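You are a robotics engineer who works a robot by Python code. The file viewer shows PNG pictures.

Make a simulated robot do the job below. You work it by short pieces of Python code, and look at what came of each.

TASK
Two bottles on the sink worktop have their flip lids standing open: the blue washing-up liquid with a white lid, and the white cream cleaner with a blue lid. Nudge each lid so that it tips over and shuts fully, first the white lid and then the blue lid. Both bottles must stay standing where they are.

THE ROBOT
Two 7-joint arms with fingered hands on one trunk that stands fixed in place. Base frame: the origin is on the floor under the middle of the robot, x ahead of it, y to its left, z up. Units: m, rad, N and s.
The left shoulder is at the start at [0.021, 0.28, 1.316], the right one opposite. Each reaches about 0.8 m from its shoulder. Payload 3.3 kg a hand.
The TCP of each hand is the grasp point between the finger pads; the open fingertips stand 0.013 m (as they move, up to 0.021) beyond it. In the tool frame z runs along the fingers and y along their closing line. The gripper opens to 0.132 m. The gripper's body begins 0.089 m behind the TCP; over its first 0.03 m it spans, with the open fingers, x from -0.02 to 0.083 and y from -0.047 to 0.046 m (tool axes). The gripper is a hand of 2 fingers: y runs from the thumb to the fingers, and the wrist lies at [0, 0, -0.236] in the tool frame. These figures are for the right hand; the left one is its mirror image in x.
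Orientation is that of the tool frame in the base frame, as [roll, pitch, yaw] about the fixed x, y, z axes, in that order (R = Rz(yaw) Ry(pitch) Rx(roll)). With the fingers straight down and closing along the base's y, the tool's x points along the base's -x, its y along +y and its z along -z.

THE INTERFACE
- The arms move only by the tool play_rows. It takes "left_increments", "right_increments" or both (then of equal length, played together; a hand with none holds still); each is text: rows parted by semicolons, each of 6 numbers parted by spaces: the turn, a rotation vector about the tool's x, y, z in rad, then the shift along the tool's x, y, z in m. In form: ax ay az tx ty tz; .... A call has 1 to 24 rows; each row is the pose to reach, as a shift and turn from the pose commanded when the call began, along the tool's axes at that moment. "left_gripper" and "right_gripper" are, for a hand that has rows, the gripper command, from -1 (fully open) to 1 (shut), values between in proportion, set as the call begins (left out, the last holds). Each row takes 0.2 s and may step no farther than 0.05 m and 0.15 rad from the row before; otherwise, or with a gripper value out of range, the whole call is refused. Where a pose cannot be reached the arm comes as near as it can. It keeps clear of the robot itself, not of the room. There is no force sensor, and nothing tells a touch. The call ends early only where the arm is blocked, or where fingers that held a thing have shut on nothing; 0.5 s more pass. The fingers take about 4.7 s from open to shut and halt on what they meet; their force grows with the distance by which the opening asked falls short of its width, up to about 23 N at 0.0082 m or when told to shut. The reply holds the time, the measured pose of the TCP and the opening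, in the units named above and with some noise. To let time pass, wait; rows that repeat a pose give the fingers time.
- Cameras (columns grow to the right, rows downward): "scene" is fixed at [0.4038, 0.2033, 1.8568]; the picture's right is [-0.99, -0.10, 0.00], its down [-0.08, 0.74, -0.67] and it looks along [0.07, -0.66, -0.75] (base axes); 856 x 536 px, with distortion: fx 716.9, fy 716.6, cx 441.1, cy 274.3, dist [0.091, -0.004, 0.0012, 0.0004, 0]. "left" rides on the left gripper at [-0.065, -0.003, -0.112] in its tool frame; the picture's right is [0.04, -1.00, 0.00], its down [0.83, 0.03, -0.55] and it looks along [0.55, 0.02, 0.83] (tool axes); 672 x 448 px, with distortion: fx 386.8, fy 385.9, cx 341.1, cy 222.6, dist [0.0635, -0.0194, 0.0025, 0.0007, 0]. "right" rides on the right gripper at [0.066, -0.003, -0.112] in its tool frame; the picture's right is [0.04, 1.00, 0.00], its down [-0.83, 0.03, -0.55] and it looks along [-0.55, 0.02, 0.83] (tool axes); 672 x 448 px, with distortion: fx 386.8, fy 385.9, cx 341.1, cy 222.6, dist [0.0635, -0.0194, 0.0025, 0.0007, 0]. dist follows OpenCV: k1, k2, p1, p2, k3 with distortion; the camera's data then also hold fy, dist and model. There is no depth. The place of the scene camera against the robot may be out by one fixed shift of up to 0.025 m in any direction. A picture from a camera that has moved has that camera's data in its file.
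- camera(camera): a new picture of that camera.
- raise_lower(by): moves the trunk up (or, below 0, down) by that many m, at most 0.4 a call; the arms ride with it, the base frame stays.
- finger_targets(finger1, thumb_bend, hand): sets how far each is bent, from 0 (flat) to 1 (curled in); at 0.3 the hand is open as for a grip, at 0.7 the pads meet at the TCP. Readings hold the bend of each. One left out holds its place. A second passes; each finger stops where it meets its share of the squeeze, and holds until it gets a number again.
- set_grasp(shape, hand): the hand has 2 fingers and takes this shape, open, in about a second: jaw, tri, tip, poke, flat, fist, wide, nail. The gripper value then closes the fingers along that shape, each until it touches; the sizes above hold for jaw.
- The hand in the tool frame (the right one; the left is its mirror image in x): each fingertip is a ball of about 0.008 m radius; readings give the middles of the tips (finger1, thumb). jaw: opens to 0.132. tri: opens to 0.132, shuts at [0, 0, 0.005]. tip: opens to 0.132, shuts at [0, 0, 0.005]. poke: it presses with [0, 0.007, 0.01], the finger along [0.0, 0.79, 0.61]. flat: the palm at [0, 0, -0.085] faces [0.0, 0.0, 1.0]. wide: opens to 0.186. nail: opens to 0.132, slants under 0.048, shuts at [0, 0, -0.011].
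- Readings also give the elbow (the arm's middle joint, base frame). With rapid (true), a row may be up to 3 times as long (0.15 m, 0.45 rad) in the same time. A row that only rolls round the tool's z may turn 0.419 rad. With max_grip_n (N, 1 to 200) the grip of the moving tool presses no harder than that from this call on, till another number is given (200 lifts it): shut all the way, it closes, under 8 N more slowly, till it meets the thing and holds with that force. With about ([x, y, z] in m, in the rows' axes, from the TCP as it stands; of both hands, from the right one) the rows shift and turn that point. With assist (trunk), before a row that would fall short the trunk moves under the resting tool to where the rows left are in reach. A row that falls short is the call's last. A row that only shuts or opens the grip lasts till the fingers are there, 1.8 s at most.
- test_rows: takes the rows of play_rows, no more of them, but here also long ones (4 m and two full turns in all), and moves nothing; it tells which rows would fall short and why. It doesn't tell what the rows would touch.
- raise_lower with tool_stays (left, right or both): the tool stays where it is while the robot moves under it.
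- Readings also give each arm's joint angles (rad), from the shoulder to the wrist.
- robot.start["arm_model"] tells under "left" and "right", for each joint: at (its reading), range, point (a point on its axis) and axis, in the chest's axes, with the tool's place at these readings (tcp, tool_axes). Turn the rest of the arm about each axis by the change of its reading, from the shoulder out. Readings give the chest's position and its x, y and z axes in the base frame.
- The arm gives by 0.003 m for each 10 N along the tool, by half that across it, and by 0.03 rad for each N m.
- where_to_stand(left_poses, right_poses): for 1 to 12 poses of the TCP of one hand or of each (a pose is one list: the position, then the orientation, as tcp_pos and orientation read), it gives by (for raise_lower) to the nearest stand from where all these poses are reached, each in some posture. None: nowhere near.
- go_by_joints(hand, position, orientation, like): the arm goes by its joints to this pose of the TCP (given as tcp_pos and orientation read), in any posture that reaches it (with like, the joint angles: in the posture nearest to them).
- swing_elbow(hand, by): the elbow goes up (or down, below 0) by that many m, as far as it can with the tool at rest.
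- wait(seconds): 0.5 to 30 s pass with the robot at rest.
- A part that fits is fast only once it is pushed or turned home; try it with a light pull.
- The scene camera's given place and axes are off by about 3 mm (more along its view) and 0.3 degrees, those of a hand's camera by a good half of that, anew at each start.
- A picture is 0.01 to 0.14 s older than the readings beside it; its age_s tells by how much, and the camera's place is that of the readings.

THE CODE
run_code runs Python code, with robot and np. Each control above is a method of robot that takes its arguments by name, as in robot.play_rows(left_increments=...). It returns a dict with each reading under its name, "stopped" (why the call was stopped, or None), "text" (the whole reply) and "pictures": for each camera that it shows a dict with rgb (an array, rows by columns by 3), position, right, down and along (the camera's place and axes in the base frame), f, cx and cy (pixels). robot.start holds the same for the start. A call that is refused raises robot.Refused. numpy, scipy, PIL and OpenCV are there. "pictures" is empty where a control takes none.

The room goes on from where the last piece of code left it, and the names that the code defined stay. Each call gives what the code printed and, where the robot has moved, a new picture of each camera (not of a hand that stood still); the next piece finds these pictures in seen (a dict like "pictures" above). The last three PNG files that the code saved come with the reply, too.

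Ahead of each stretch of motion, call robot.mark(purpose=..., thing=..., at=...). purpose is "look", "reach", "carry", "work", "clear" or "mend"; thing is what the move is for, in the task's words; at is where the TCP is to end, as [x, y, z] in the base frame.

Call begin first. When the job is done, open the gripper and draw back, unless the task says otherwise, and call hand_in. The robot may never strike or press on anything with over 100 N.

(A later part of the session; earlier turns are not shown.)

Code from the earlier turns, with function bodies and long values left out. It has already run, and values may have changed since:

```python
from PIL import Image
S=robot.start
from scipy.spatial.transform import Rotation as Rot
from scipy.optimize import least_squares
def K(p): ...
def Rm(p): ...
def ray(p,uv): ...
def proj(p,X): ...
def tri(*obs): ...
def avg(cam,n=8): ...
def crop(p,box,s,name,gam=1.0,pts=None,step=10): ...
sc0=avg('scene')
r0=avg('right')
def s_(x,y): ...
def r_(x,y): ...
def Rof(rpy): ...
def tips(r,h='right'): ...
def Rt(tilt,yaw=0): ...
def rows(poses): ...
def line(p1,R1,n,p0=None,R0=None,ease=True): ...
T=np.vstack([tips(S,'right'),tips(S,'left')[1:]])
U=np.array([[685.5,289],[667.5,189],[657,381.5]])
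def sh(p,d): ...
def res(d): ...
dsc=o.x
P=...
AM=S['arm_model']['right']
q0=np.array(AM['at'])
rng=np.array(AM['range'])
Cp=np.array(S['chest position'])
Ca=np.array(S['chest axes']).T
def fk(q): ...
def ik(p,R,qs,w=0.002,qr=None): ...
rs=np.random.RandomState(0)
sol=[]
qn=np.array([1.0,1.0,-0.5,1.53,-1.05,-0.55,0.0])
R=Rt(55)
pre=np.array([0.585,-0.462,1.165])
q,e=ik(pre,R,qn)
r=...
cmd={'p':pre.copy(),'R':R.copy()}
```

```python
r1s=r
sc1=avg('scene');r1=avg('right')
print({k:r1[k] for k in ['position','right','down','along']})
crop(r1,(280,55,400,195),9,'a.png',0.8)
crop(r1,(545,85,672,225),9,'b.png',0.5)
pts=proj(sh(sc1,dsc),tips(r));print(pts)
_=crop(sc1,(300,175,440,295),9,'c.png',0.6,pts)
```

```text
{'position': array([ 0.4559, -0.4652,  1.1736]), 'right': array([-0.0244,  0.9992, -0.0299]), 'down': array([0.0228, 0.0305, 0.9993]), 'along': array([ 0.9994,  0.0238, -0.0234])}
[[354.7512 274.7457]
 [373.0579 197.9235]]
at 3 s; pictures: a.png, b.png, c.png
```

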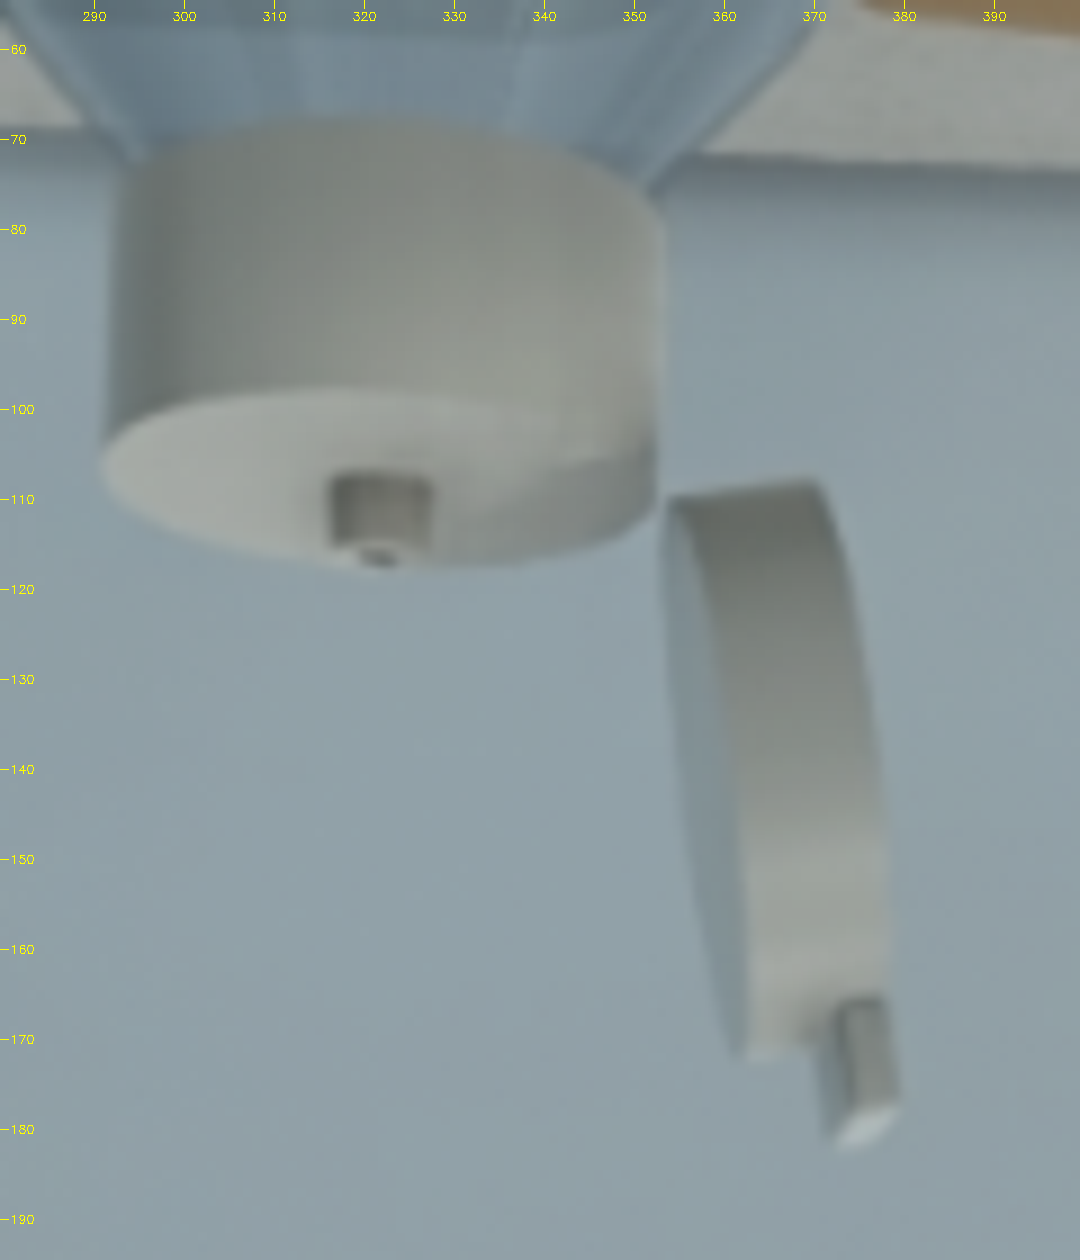

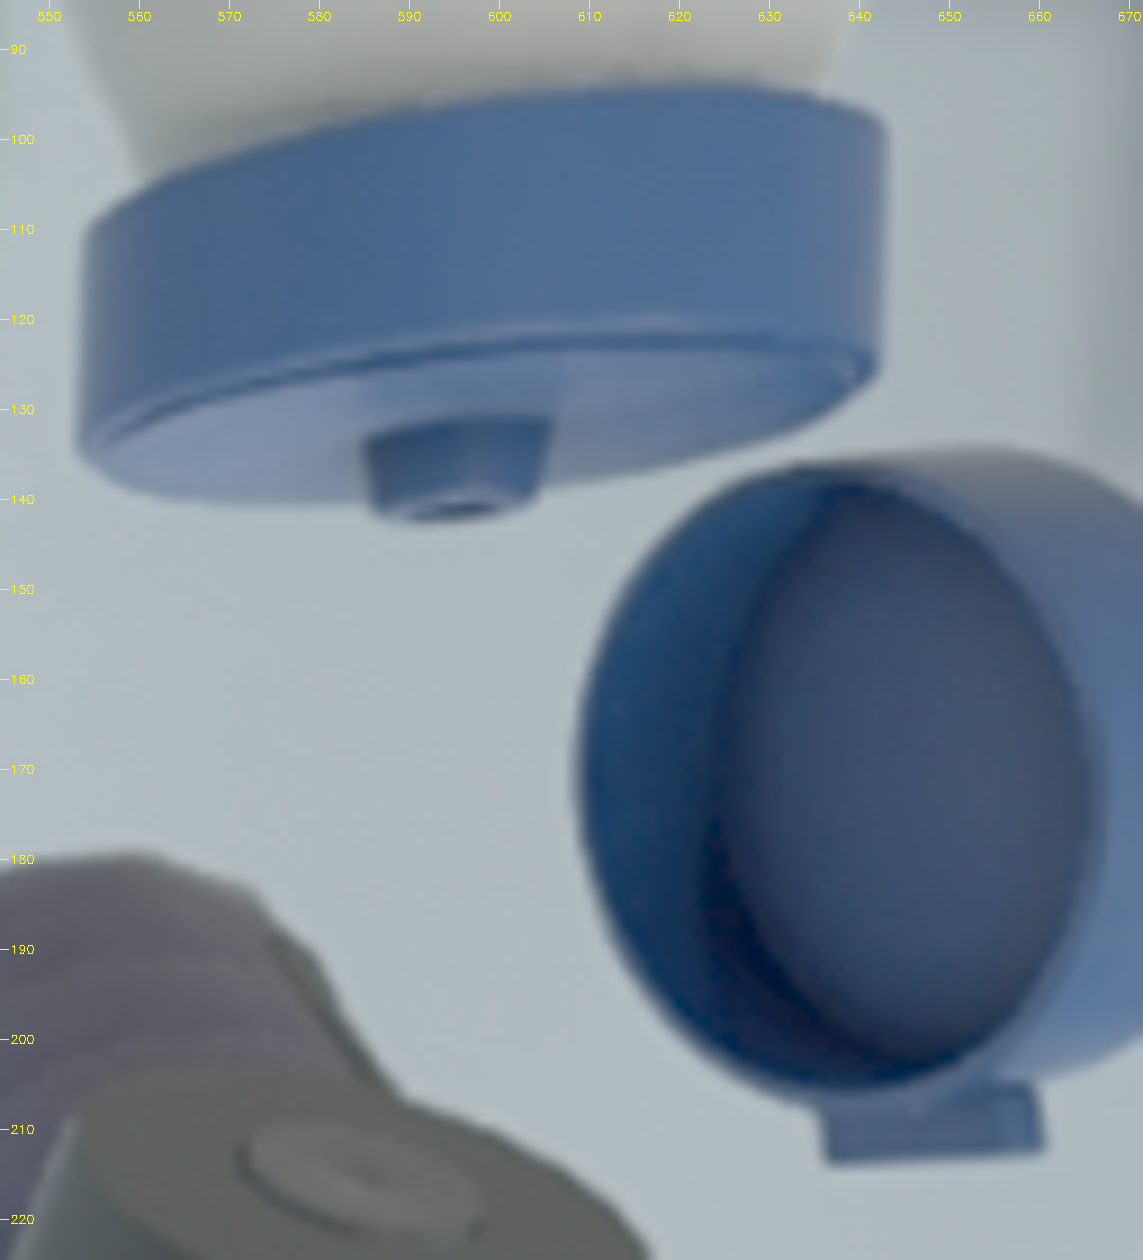

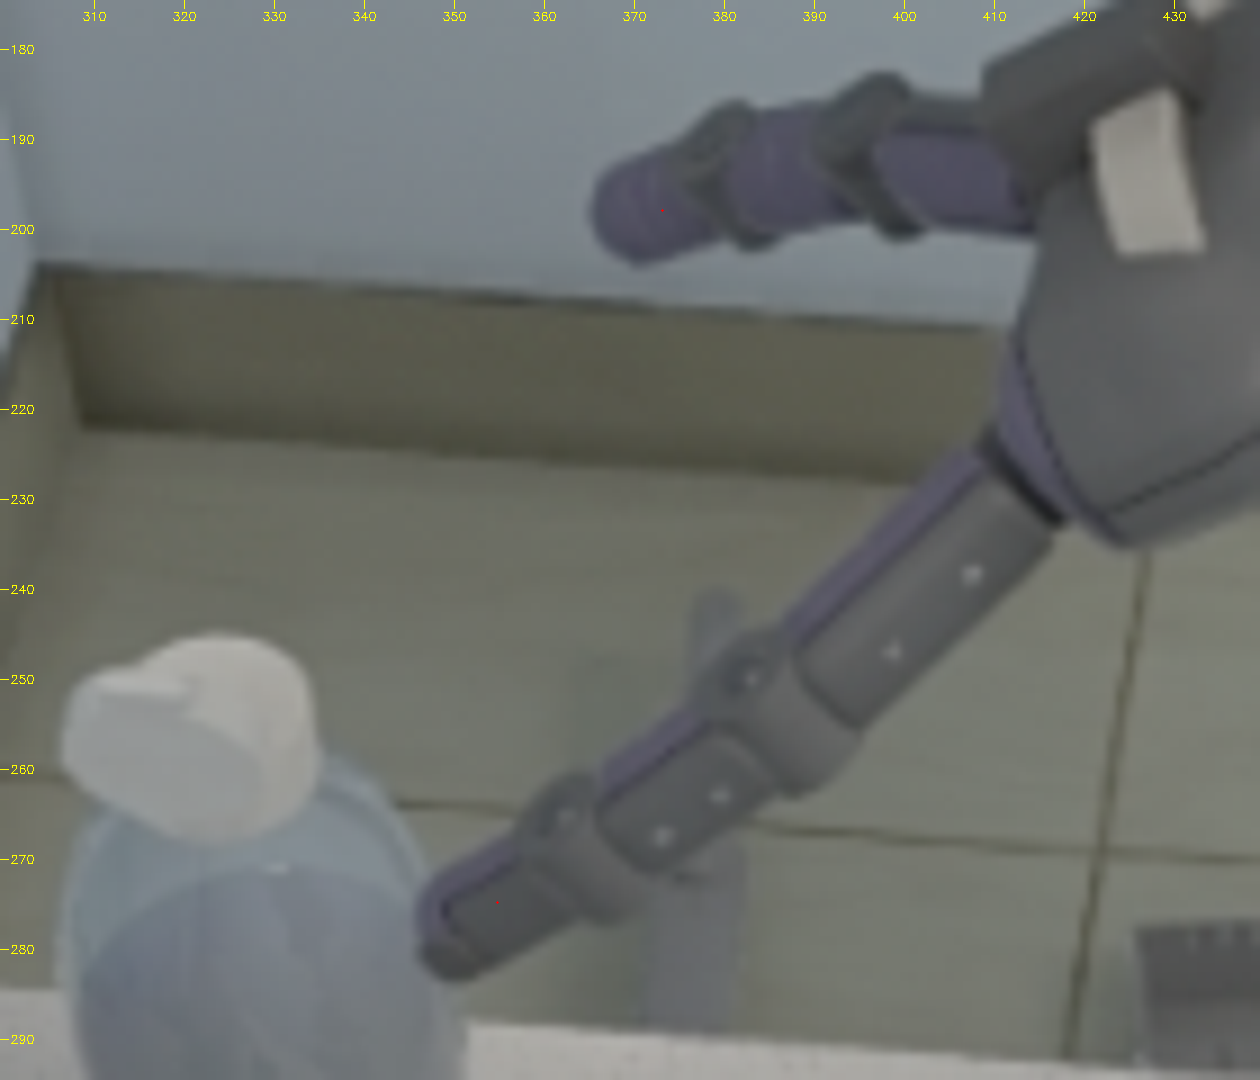

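```python
def adj(p,d,w,Rtool=None):
    q=dict(p)
    if Rtool is not None: d=Rtool@d;w=Rtool@w
    Q=Rot.from_rotvec(w).as_matrix();q['position']=np.array(p['position'])+d
    for k in ['right','down','along']: q[k]=Q@np.array(p[k])
    return q
R0t=Rof(S['right_orientation']);R1t=Rof(r1s['right_orientation'])
F={'stain1':[('s',s_(666,711)),('r0',r_(451,29))],'stain2':[('s',s_(613,641)),('r0',r_(384,72))],'st3':[('s',s_(543,648)),('r0',r_(399,118))],
'nozB':[('s',(281.3,333.9)),('r0',(341.3,404.5)),('r1',(595,141))],'tabB':[('s',(270,334.6)),('r0',(363.4,435.5)),('r1',(648.5,213.3))],
'tabW':[('s',(315.5,250.5)),('r0',(246.8,414.5)),('r1',(375.7,179.5))],'nozW':[('r0',(231,392)),('r1',(321.5,116.4))],
'corner':[('s',(456,296)),('r0',(178,194))],'corner2':[('s',(98,271)),('r0',(224.5,422)),('r1',(264.5,68))]}
Ts=np.vstack([T,tips(r1s)]);Us=np.vstack([U,[[352.3,276.3],[371,197.8]]])
def cams(x): return {'s':adj(sc0,x[0:3],x[3:6]),'r0':adj(r0,x[6:9],x[9:12],R0t),'r1':adj(r1,x[6:9],x[9:12],R1t)}
def res(x):
    C=cams(x);o=list((proj(C['s'],Ts)-Us).ravel()/1.2)
    for n,ob in F.items():
        X=x[12+3*list(F).index(n):][:3]
        for c,uv in ob:o+=list((proj(C[c],X)[0]-uv)/(1.5 if 'corner' in n else 0.7))
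    return np.r_[o,x[:3]/0.015,x[3:6]/0.004,x[6:9]/0.0015,x[9:12]/0.003]
x0=np.r_[dsc,np.zeros(9)];C=cams(x0)
x0=np.r_[x0,np.ravel([tri(*[(C[c],uv) for c,uv in ob])[0] for ob in F.values()])]
o=least_squares(res,x0);xc=o.x;C=cams(xc);print(xc[:12],o.cost);PT=dict(zip(F,xc[12:].reshape(-1,3)))
for n in F: print(n,PT[n])
def onx(p,uv,x): o,d=ray(p,uv);return o+d*(x-o[0])/d[0]
for n,uv in dict(front=(290.7,106.5),back=(352.5,109),lid_in_bot=(353.7,109.7),lid_out_bot=(370,107.8),lid_in_top=(362.3,172.3),tab_out=(377.8,179.3)).items(): print(n,onx(C['r1'],uv,PT['nozW'][0]))
pts=proj(C['r1'],tips(r1s));print(pts)
a=crop(r1,(40,150,160,270),6,None,0.5,pts);b=crop(r1,(510,160,630,280),6,None,0.5,pts);Image.fromarray(np.hstack([a,b])).save('a.png')
```

```text
[ 0.0108  0.0035 -0.0098  0.0002 -0.003  -0.0056  0.0003  0.0009  0.0011
  0.0015  0.0006 -0.0005] 6.803710910743762
stain1 [ 0.6011 -0.4132  0.9073]
stain2 [ 0.6223 -0.4377  0.9071]
st3 [ 0.644  -0.4333  0.9069]
nozB [ 0.6709 -0.3209  1.1177]
tabB [ 0.671  -0.2915  1.1569]
tabW [ 0.6502 -0.4432  1.1457]
nozW [ 0.6511 -0.4713  1.1146]
corner [ 0.468  -0.5814  0.9043]
corner2 [ 1.0939 -0.5826  0.9058]
front [ 0.6511 -0.487   1.1103]
back [ 0.6511 -0.4559  1.1104]
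lid_in_bot [ 0.6511 -0.4553  1.1107]
lid_out_bot [ 0.6511 -0.4471  1.1094]
lid_in_top [ 0.6511 -0.45    1.1423]
tab_out [ 0.6511 -0.442   1.1455]
[[555.4811 207.9053]
 [118.965  192.578 ]]
at 3 s; pictures: a.png
```

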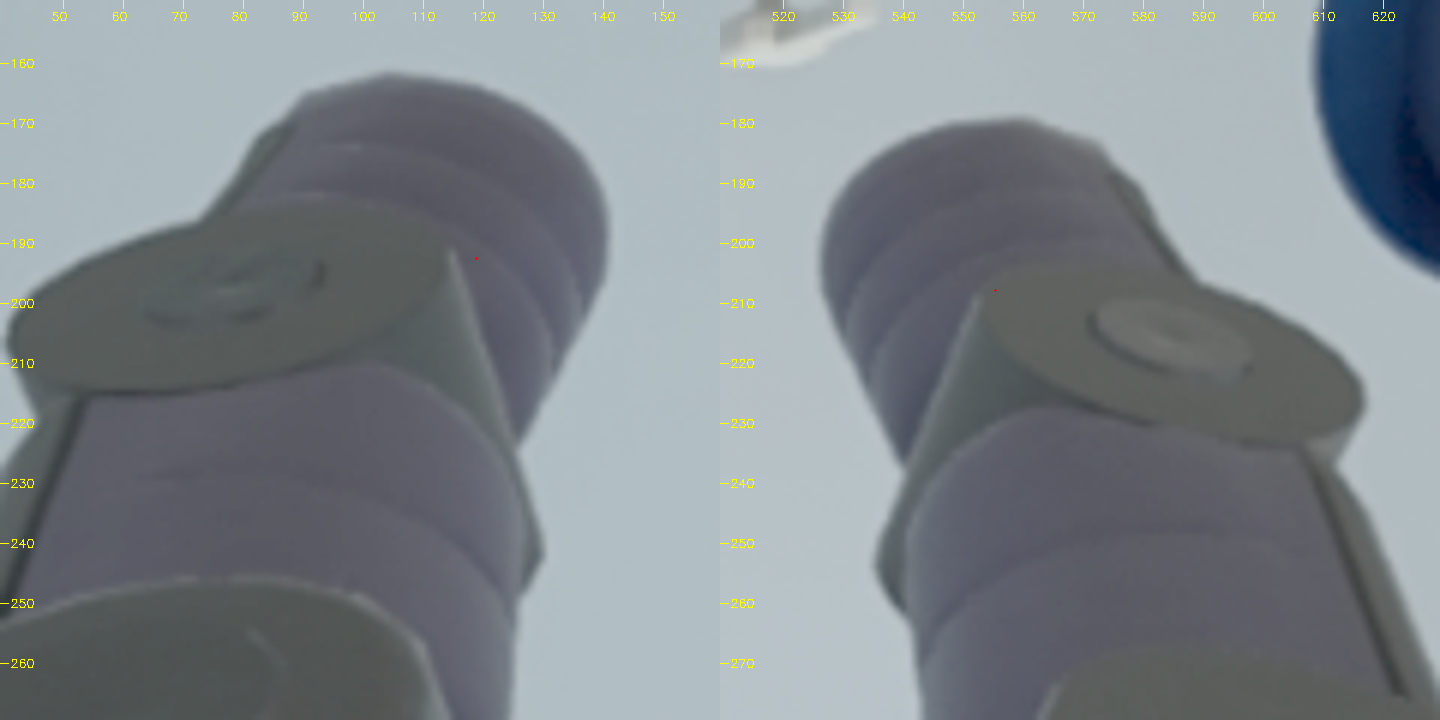

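```python
def show(r):
    print(r['stopped'],'t',r['time'],'tcp',r['right_tcp_pos'],r['right_orientation'],'cmd',cmd['p'],'w',r['right_gripper_width'],r['right_bend'],r['right_fingertips'],'\n tips',tips(r).ravel(),r['right_joint angles'])
def play(poses,**k):
    r=robot.play_rows(right_increments=rows(poses),**k)
    cmd['p']=np.array(poses[-1][0]);cmd['R']=poses[-1][1];show(r);return r
ball=np.array([0.6508,-0.425,1.134]);tgt=ball-R@np.array([0,0.041,0.012])
robot.mark(purpose='reach',thing='white lid of the blue washing-up liquid',at=tgt.tolist())
r=play(line(tgt,R,12),right_gripper=0.0)
```

```text
None t 6.1 tcp [0.6425, -0.4669, 1.1411] [3.138, 0.961, 3.139] cmd [ 0.641  -0.466   1.1409] w 0.066 [0.5, 0.5] [[-0.0008, 0.0417, 0.0052], [0.0001, -0.0431, 0.0051]] 
 tips [ 0.6472 -0.4252  1.1389  0.6466 -0.51    1.138 ] [1.052, 0.894, -0.571, 1.297, -0.948, -0.531, -0.216]
at 6 s; pictures: scene, right
```

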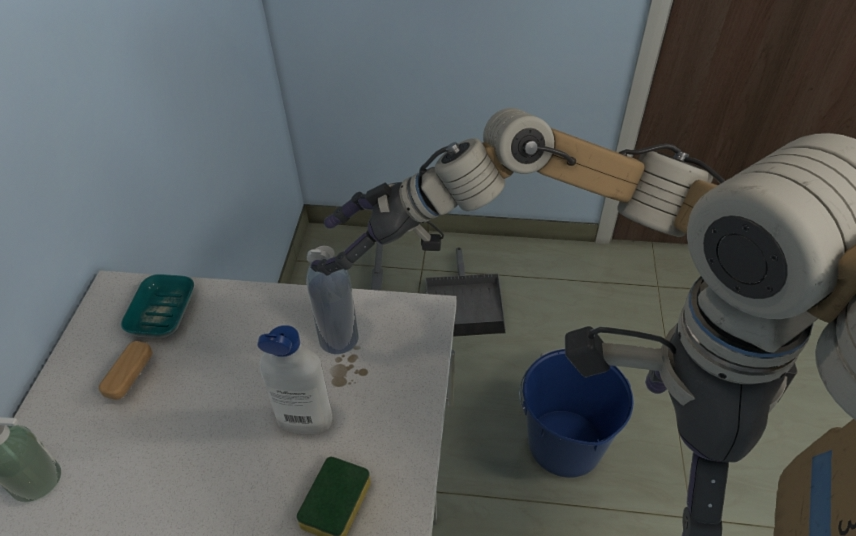

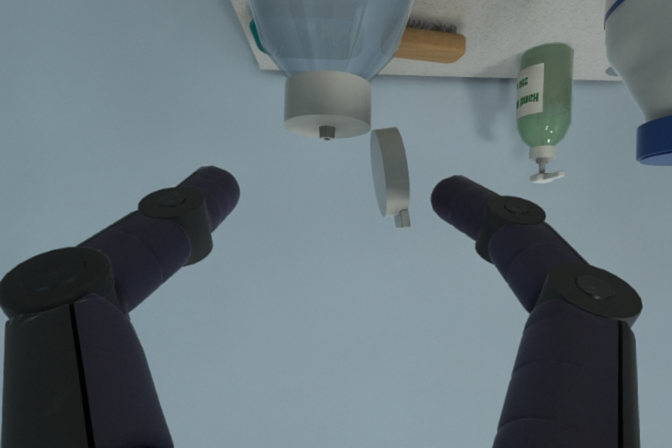

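```python
def look(r,n=6):
    return adj(avg('scene',n),xc[:3],xc[3:6]),adj(avg('right',n),xc[6:9],xc[9:12],Rof(r['right_orientation']))
r2s=r;s2,r2=look(r)
X=np.array([PT['nozW'],PT['tabW'],tips(r)[0]])
print(proj(r2,X))
crop(r2,(270,60,510,245),6,'a.png',0.7,proj(r2,X));_=crop(s2,(295,225,375,290),12,'b.png',0.7,proj(s2,X))
```

```text
[[327.446  132.9691]
 [404.7866 222.89  ]
 [459.2819 204.4986]]
at 6 s; pictures: a.png, b.png
```

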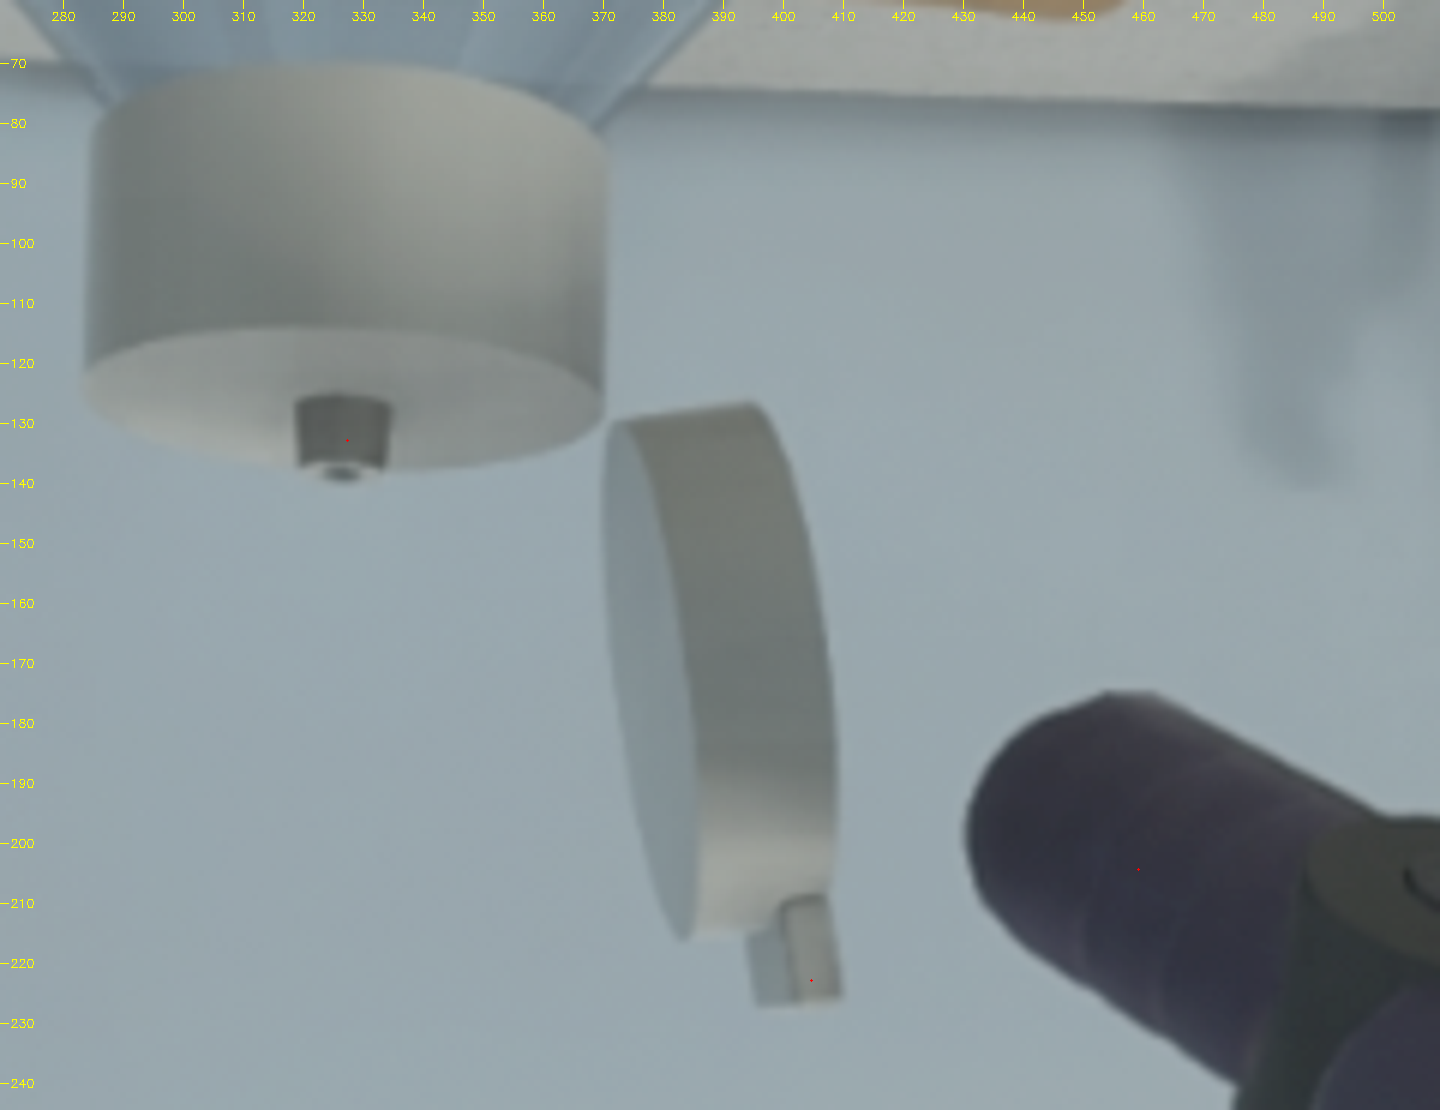

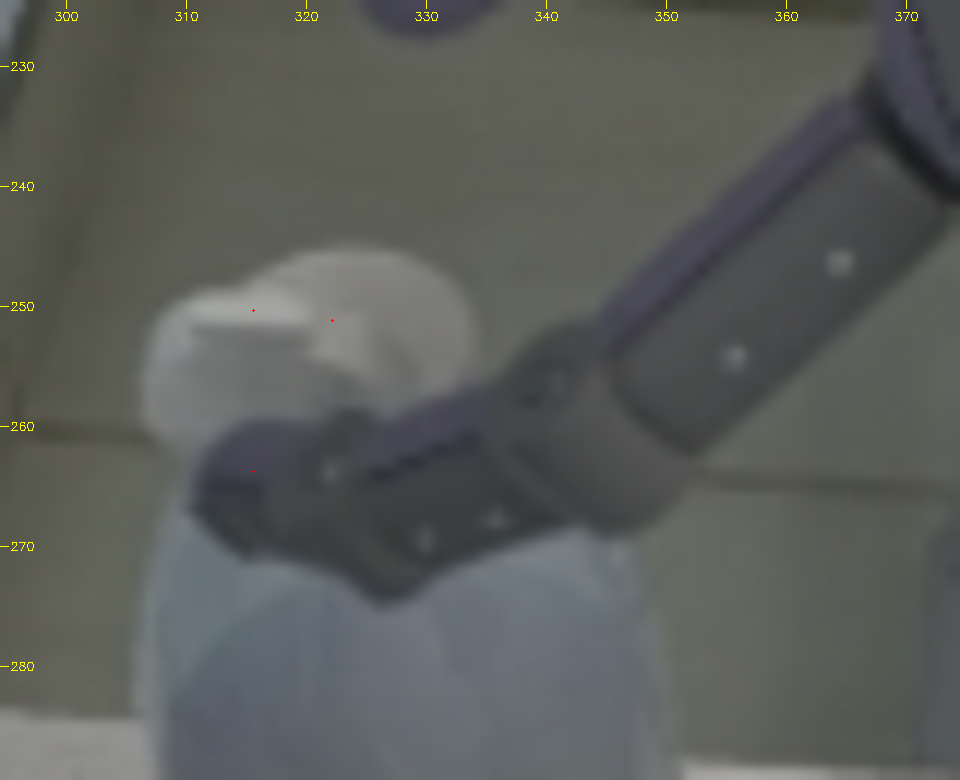

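```python
for n,uv in dict(front=(283,123.5),back=(370,127.5),lid_in_bot=(372,129.6),lid_out_bot=(395,126.5),lid_in_top=(383.5,216)).items(): print(n,onx(r2,uv,0.652))
off=tips(r)[0]-cmd['p']
HW=np.array([0.6515,-0.4558,1.1121])
def arc(H,th,s,d):
    a=np.radians(th);return H+s*np.array([0,-np.cos(a),np.sin(a)])+d*np.array([0,np.sin(a),np.cos(a)])
sW=lambda th:0.018+0.010*th/100
B=[(tips(r)[0]+arc(HW,106,0.028,0.0173))/2]+[arc(HW,th,min(sW(th),0.028),0.0173) for th in (106,99,92,85,78,71,64,57,52)]
print(np.array(B))
robot.mark(purpose='work',thing='white lid of the blue washing-up liquid',at=(B[-1]-off).tolist())
r=play([(b-off,R) for b in B])
```

```text
front [ 0.652  -0.4872  1.1116]
back [ 0.652  -0.4562  1.1119]
lid_in_bot [ 0.652  -0.4555  1.1126]
lid_out_bot [ 0.652  -0.4473  1.1112]
lid_in_top [ 0.652  -0.4505  1.1435]
[[ 0.6494 -0.4283  1.1366]
 [ 0.6515 -0.4315  1.1342]
 [ 0.6515 -0.4343  1.137 ]
 [ 0.6515 -0.4376  1.1387]
 [ 0.6515 -0.4409  1.14  ]
 [ 0.6515 -0.4442  1.1409]
 [ 0.6515 -0.4476  1.1415]
 [ 0.6515 -0.4509  1.1416]
 [ 0.6515 -0.4542  1.1414]
 [ 0.6515 -0.4565  1.141 ]]
None t 8.5 tcp [0.6455, -0.4976, 1.1424] [3.138, 0.961, 3.139] cmd [ 0.6453 -0.4973  1.1431] w 0.0661 [0.5, 0.5] [[-0.0008, 0.0417, 0.0052], [0.0001, -0.0431, 0.0051]] 
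 tips [ 0.6502 -0.4559  1.1402  0.6496 -0.5407  1.1393] [1.093, 0.906, -0.576, 1.166, -0.934, -0.452, -0.314]
at 8 s; pictures: scene, right
```

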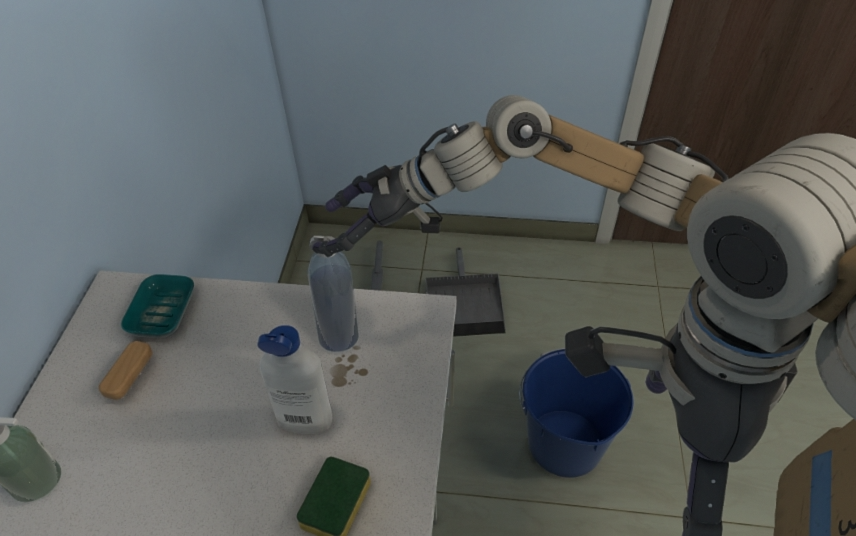

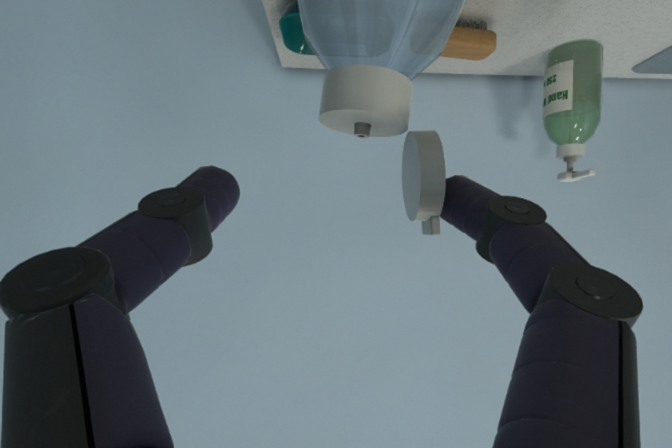

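```python
r3s=r;s3,r3=look(r)
a=crop(sc1,(295,225,375,365),7,None,0.7);b=crop(s3,(295,225,375,365),7,None,0.7);Image.fromarray(np.hstack([a,b])).save('b.png')
_=crop(r3,(280,0,520,245),5,'a.png',0.7,proj(r3,tips(r)))
```

```text
at 8 s; pictures: b.png, a.png
```

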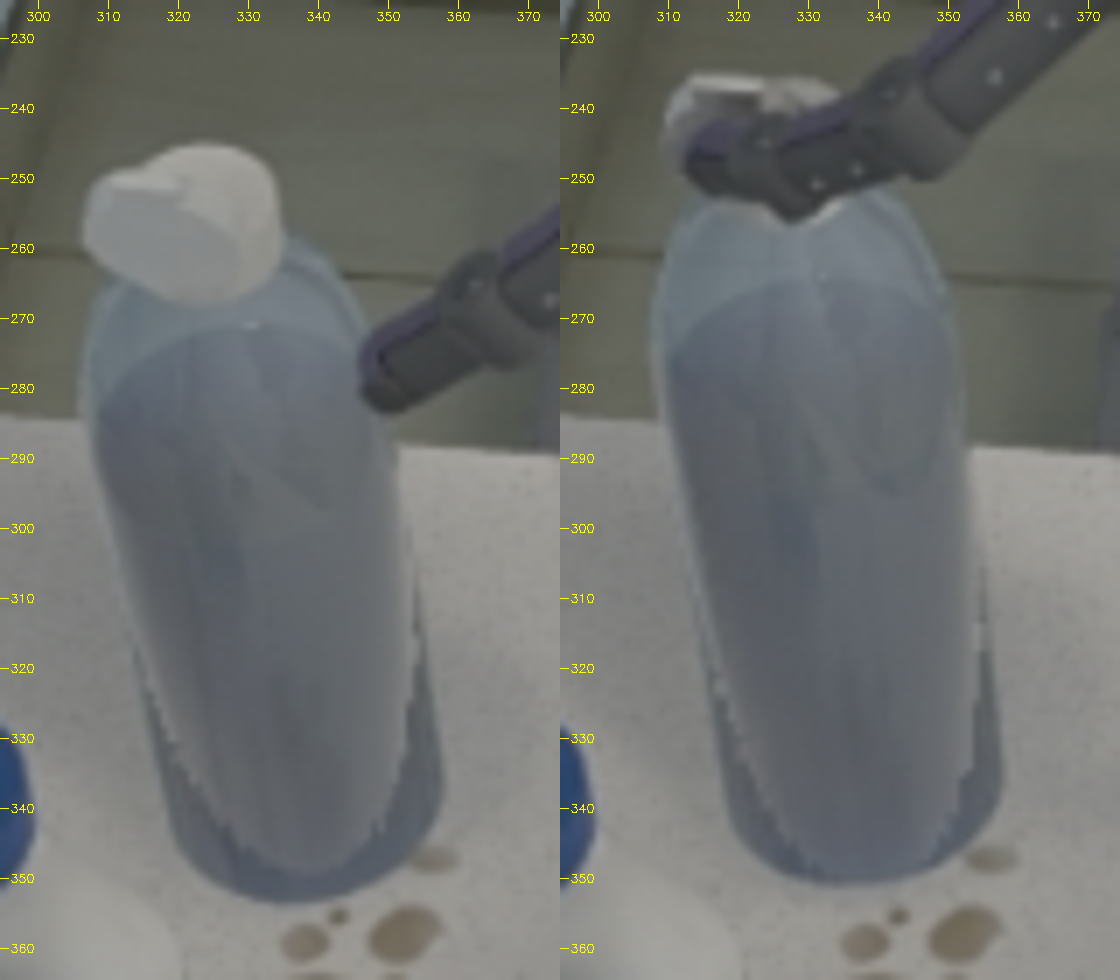

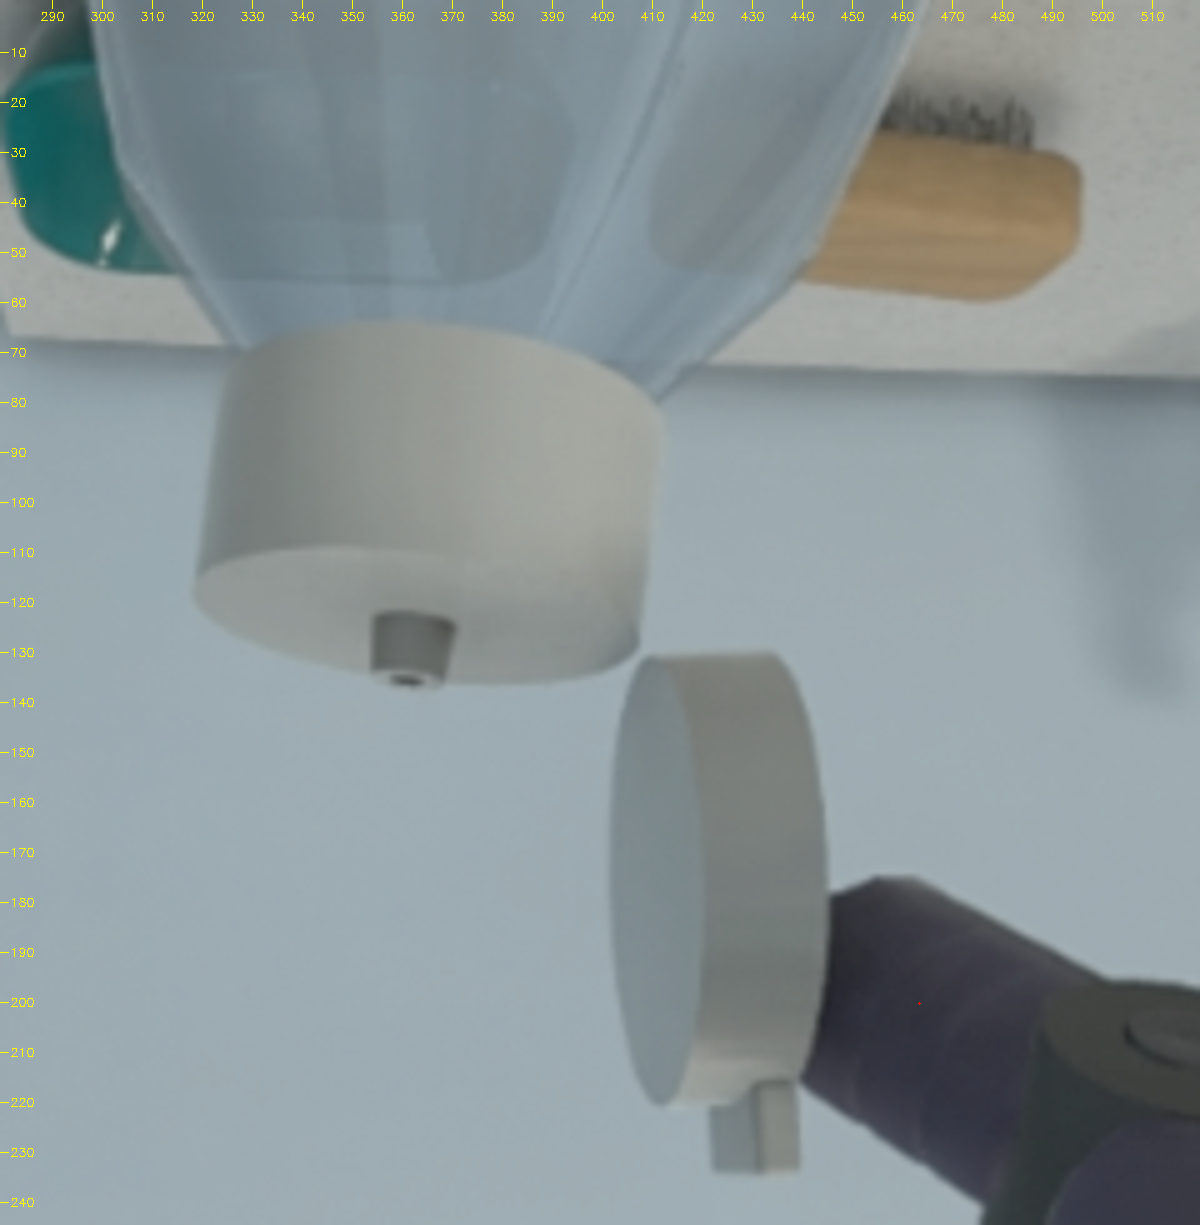

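```python
M={n:onx(r3,uv,0.652) for n,uv in dict(front=(318,118),back=(407.5,128.5),lid_in_bot=(410,130.8),lid_out_bot=(434,130),lid_in_top=(412,221),noz=(361,135.7)).items()};print(M)
ang=lambda a,b:np.degrees(np.arctan2((b-a)[2],-(b-a)[1]))
print('cap',ang(M['back'],M['front']),'lid',ang(M['lid_in_bot'],M['lid_in_top']))
def pinch(th,f,tilt=55):
    """thumb-ball and finger-ball centres -> tcp, R, gripper value"""
    y=f-th;d=np.linalg.norm(y);y=y/d
    a=np.array([1.,0,0]);a=a-y*(a@y);a/=np.linalg.norm(a);up=np.cross(a,y)
    z=a*np.sin(np.radians(tilt))-up*np.cos(np.radians(tilt));Rr=np.c_[np.cross(y,z),y,z]
    return (th+f)/2-Rr@np.array([-0.0003,-0.0007,0.0052]),Rr,d
thW=np.array([0.6515,-0.4872-0.0100,1.1040])
for th in (112,100,80,60,40,20,0):
    p,Rr,d=pinch(thW,arc(HW,th,min(0.02+0.01*th/100,0.029),0.0173));q,e=ik(p,Rr,np.array(r['right_joint angles']));print(th,p,round(d,4),np.degrees(np.arcsin(Rr[2,1])).round(1),q.round(2),round(e,4))
HB=np.array([0.6715,-0.302,1.115]);thB=np.array([0.6715,-0.35,1.106])
L=[pinch(thW,arc(HW,th,0.02+0.01*th/100,0.0173))[:2] for th in (105,60,20)]
for th in (112,60,0):
    p,Rr,d=pinch(thB,arc(HB,th,0.024+0.01*th/100,0.019));q,e=ik(p,Rr,np.array(r['right_joint angles']));print(th,p,round(d,4),np.degrees(np.arcsin(Rr[2,1])).round(1),q.round(2),round(e,4));L.append((p,Rr))
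print(robot.test_rows(right_increments=rows(L))['text'])
```

```text
{'front': array([ 0.652 , -0.5064,  1.113 ]), 'back': array([ 0.652 , -0.4753,  1.1156]), 'lid_in_bot': array([ 0.652 , -0.4744,  1.1164]), 'lid_out_bot': array([ 0.652 , -0.4661,  1.1158]), 'lid_in_top': array([ 0.652 , -0.4728,  1.1477]), 'noz': array([ 0.652 , -0.4913,  1.1187])}
cap -4.715126954654852 lid 92.84105412172616
112 [ 0.6471 -0.4635  1.121 ] 0.074 22.7 [ 1.03  0.84 -0.45  0.99 -0.95 -0.21 -0.19] 0.0
100 [ 0.6471 -0.4661  1.1236] 0.0718 27.9 [ 1.05  0.83 -0.43  0.9  -0.98 -0.14 -0.18] 0.0
80 [ 0.6471 -0.4714  1.126 ] 0.0661 35.8 [ 1.11  0.81 -0.43  0.72 -1.02 -0.01 -0.2 ] 0.0
60 [ 0.6471 -0.4768  1.1261] 0.0585 42.1 [ 1.22  0.81 -0.58  0.53 -1.02  0.18 -0.18] 0.0001
40 [ 0.6471 -0.4817  1.1248] 0.0502 47.1 [ 1.29  0.83 -0.92  0.48 -0.88  0.47  0.04] 0.0002
20 [ 0.6471 -0.4855  1.1222] 0.0415 50.1 [ 1.32  0.83 -1.11  0.46 -0.76  0.63  0.19] 0.0003
0 [ 0.6471 -0.4881  1.119 ] 0.0332 49.9 [ 1.32  0.83 -1.16  0.45 -0.72  0.66  0.22] 0.0003
112 [ 0.6671 -0.3111  1.126 ] 0.086 23.7 [ 0.99  0.62 -0.51  1.29 -0.87 -0.55  0.05] 0.0
60 [ 0.6671 -0.3266  1.1307] 0.0665 42.0 [ 0.93  0.64 -0.36  1.17 -0.89 -0.3   0.12] 0.0
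0 [ 0.6671 -0.3396  1.1223] 0.0369 49.4 [ 0.9   0.63 -0.29  1.07 -0.89 -0.17  0.11] 0.0
every row is in reach
right fingertips at the last pose, as now bent (base frame): [[0.672, -0.31, 1.151], [0.671, -0.365, 1.088]]
at 8 s; pictures: scene
```

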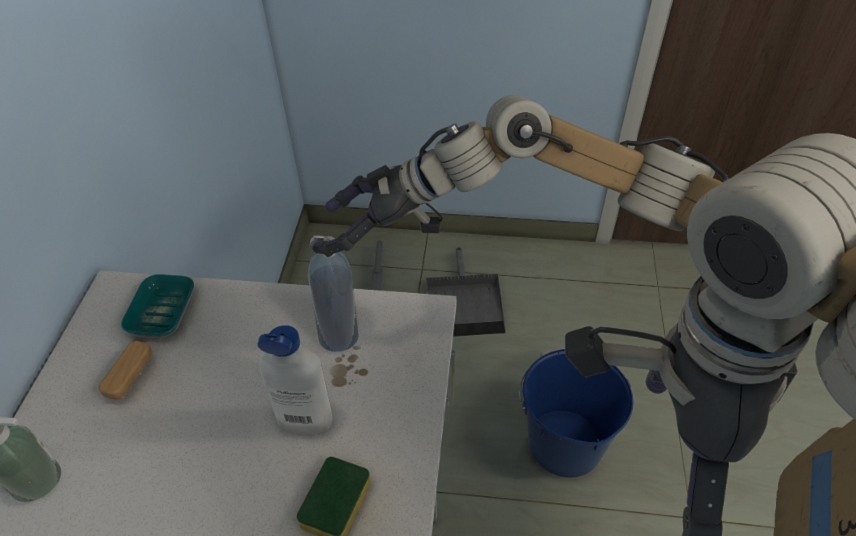

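```python
def smooth(n): return [(i/n)**2*(3-2*i/n) for i in range(1,n+1)]
th1=np.array([0.6515,-0.4997,1.104]);dz=0.031;f1=th1+np.array([0,np.sqrt(0.0848**2-dz**2),dz])
p,Rr,d=pinch(th1,f1,65);print(f1,p)
L=line(p,Rr,12)
for a,b in L: print(a+b@np.array(r['right_fingertips'][0]),a+b@np.array(r['right_fingertips'][1]))
robot.mark(purpose='mend',thing='blue washing-up liquid: let it stand flat and brace its cap with the thumb',at=p.tolist())
r=play(L)
```

```text
[ 0.6515 -0.4208  1.135 ] [ 0.6467 -0.4603  1.1215]
[ 0.65   -0.4548  1.1406] [ 0.6494 -0.5396  1.1393]
[ 0.6502 -0.4528  1.1403] [ 0.6494 -0.5375  1.1373]
[ 0.6504 -0.4497  1.1399] [ 0.6495 -0.5344  1.1343]
[ 0.6507 -0.446   1.1394] [ 0.6496 -0.5303  1.1305]
[ 0.651  -0.4418  1.1388] [ 0.6498 -0.5257  1.1262]
[ 0.6512 -0.4375  1.1382] [ 0.65   -0.5207  1.1217]
[ 0.6514 -0.4332  1.1375] [ 0.6502 -0.5156  1.1172]
[ 0.6515 -0.4293  1.1369] [ 0.6505 -0.5107  1.113 ]
[ 0.6516 -0.4259  1.1363] [ 0.6508 -0.5063  1.1093]
[ 0.6517 -0.4233  1.1359] [ 0.651  -0.5028  1.1063]
[ 0.6517 -0.4216  1.1355] [ 0.6512 -0.5004  1.1044]
[ 0.6517 -0.4209  1.1354] [ 0.6512 -0.4996  1.1037]
None t 11.2 tcp [0.6474, -0.46, 1.1204] [2.398, 1.001, 2.483] cmd [ 0.6467 -0.4603  1.1215] w 0.0662 [0.5, 0.5] [[-0.0006, 0.0417, 0.005], [0.0001, -0.0431, 0.0051]] 
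 tips [ 0.6522 -0.4206  1.1341  0.652  -0.4993  1.1026] [0.768, 0.901, -0.398, 1.304, -0.668, -0.258, -0.115]
at 11 s; pictures: scene, right
```

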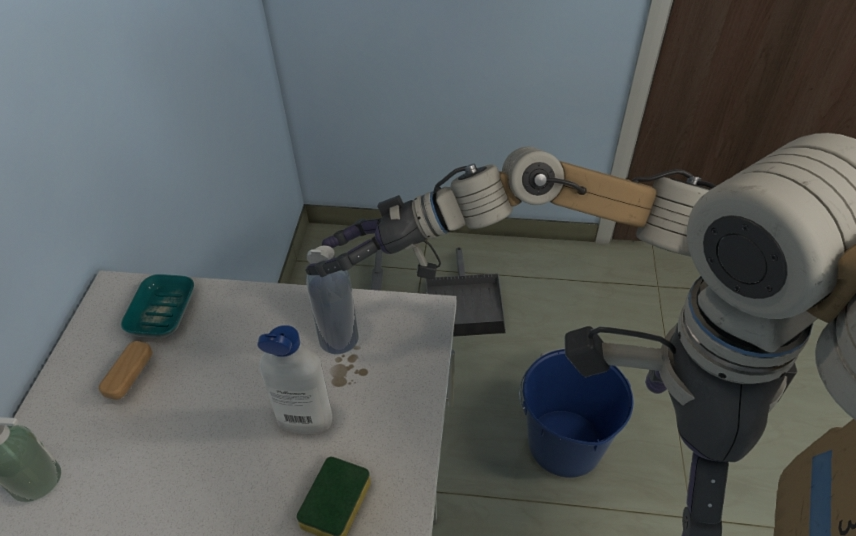

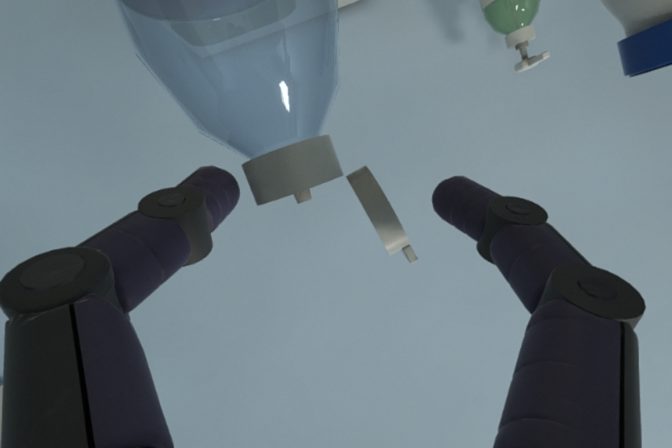

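```python
r4s=r;s4,r4=look(r)
a=crop(sc1,(295,225,375,365),7,None,0.7);b=crop(s4,(295,225,375,365),7,None,0.7,proj(s4,tips(r)));Image.fromarray(np.hstack([a,b])).save('b.png')
_=crop(r4,(170,110,490,280),5,'a.png',0.7,proj(r4,tips(r)))
```

```text
at 11 s; pictures: b.png, a.png
```

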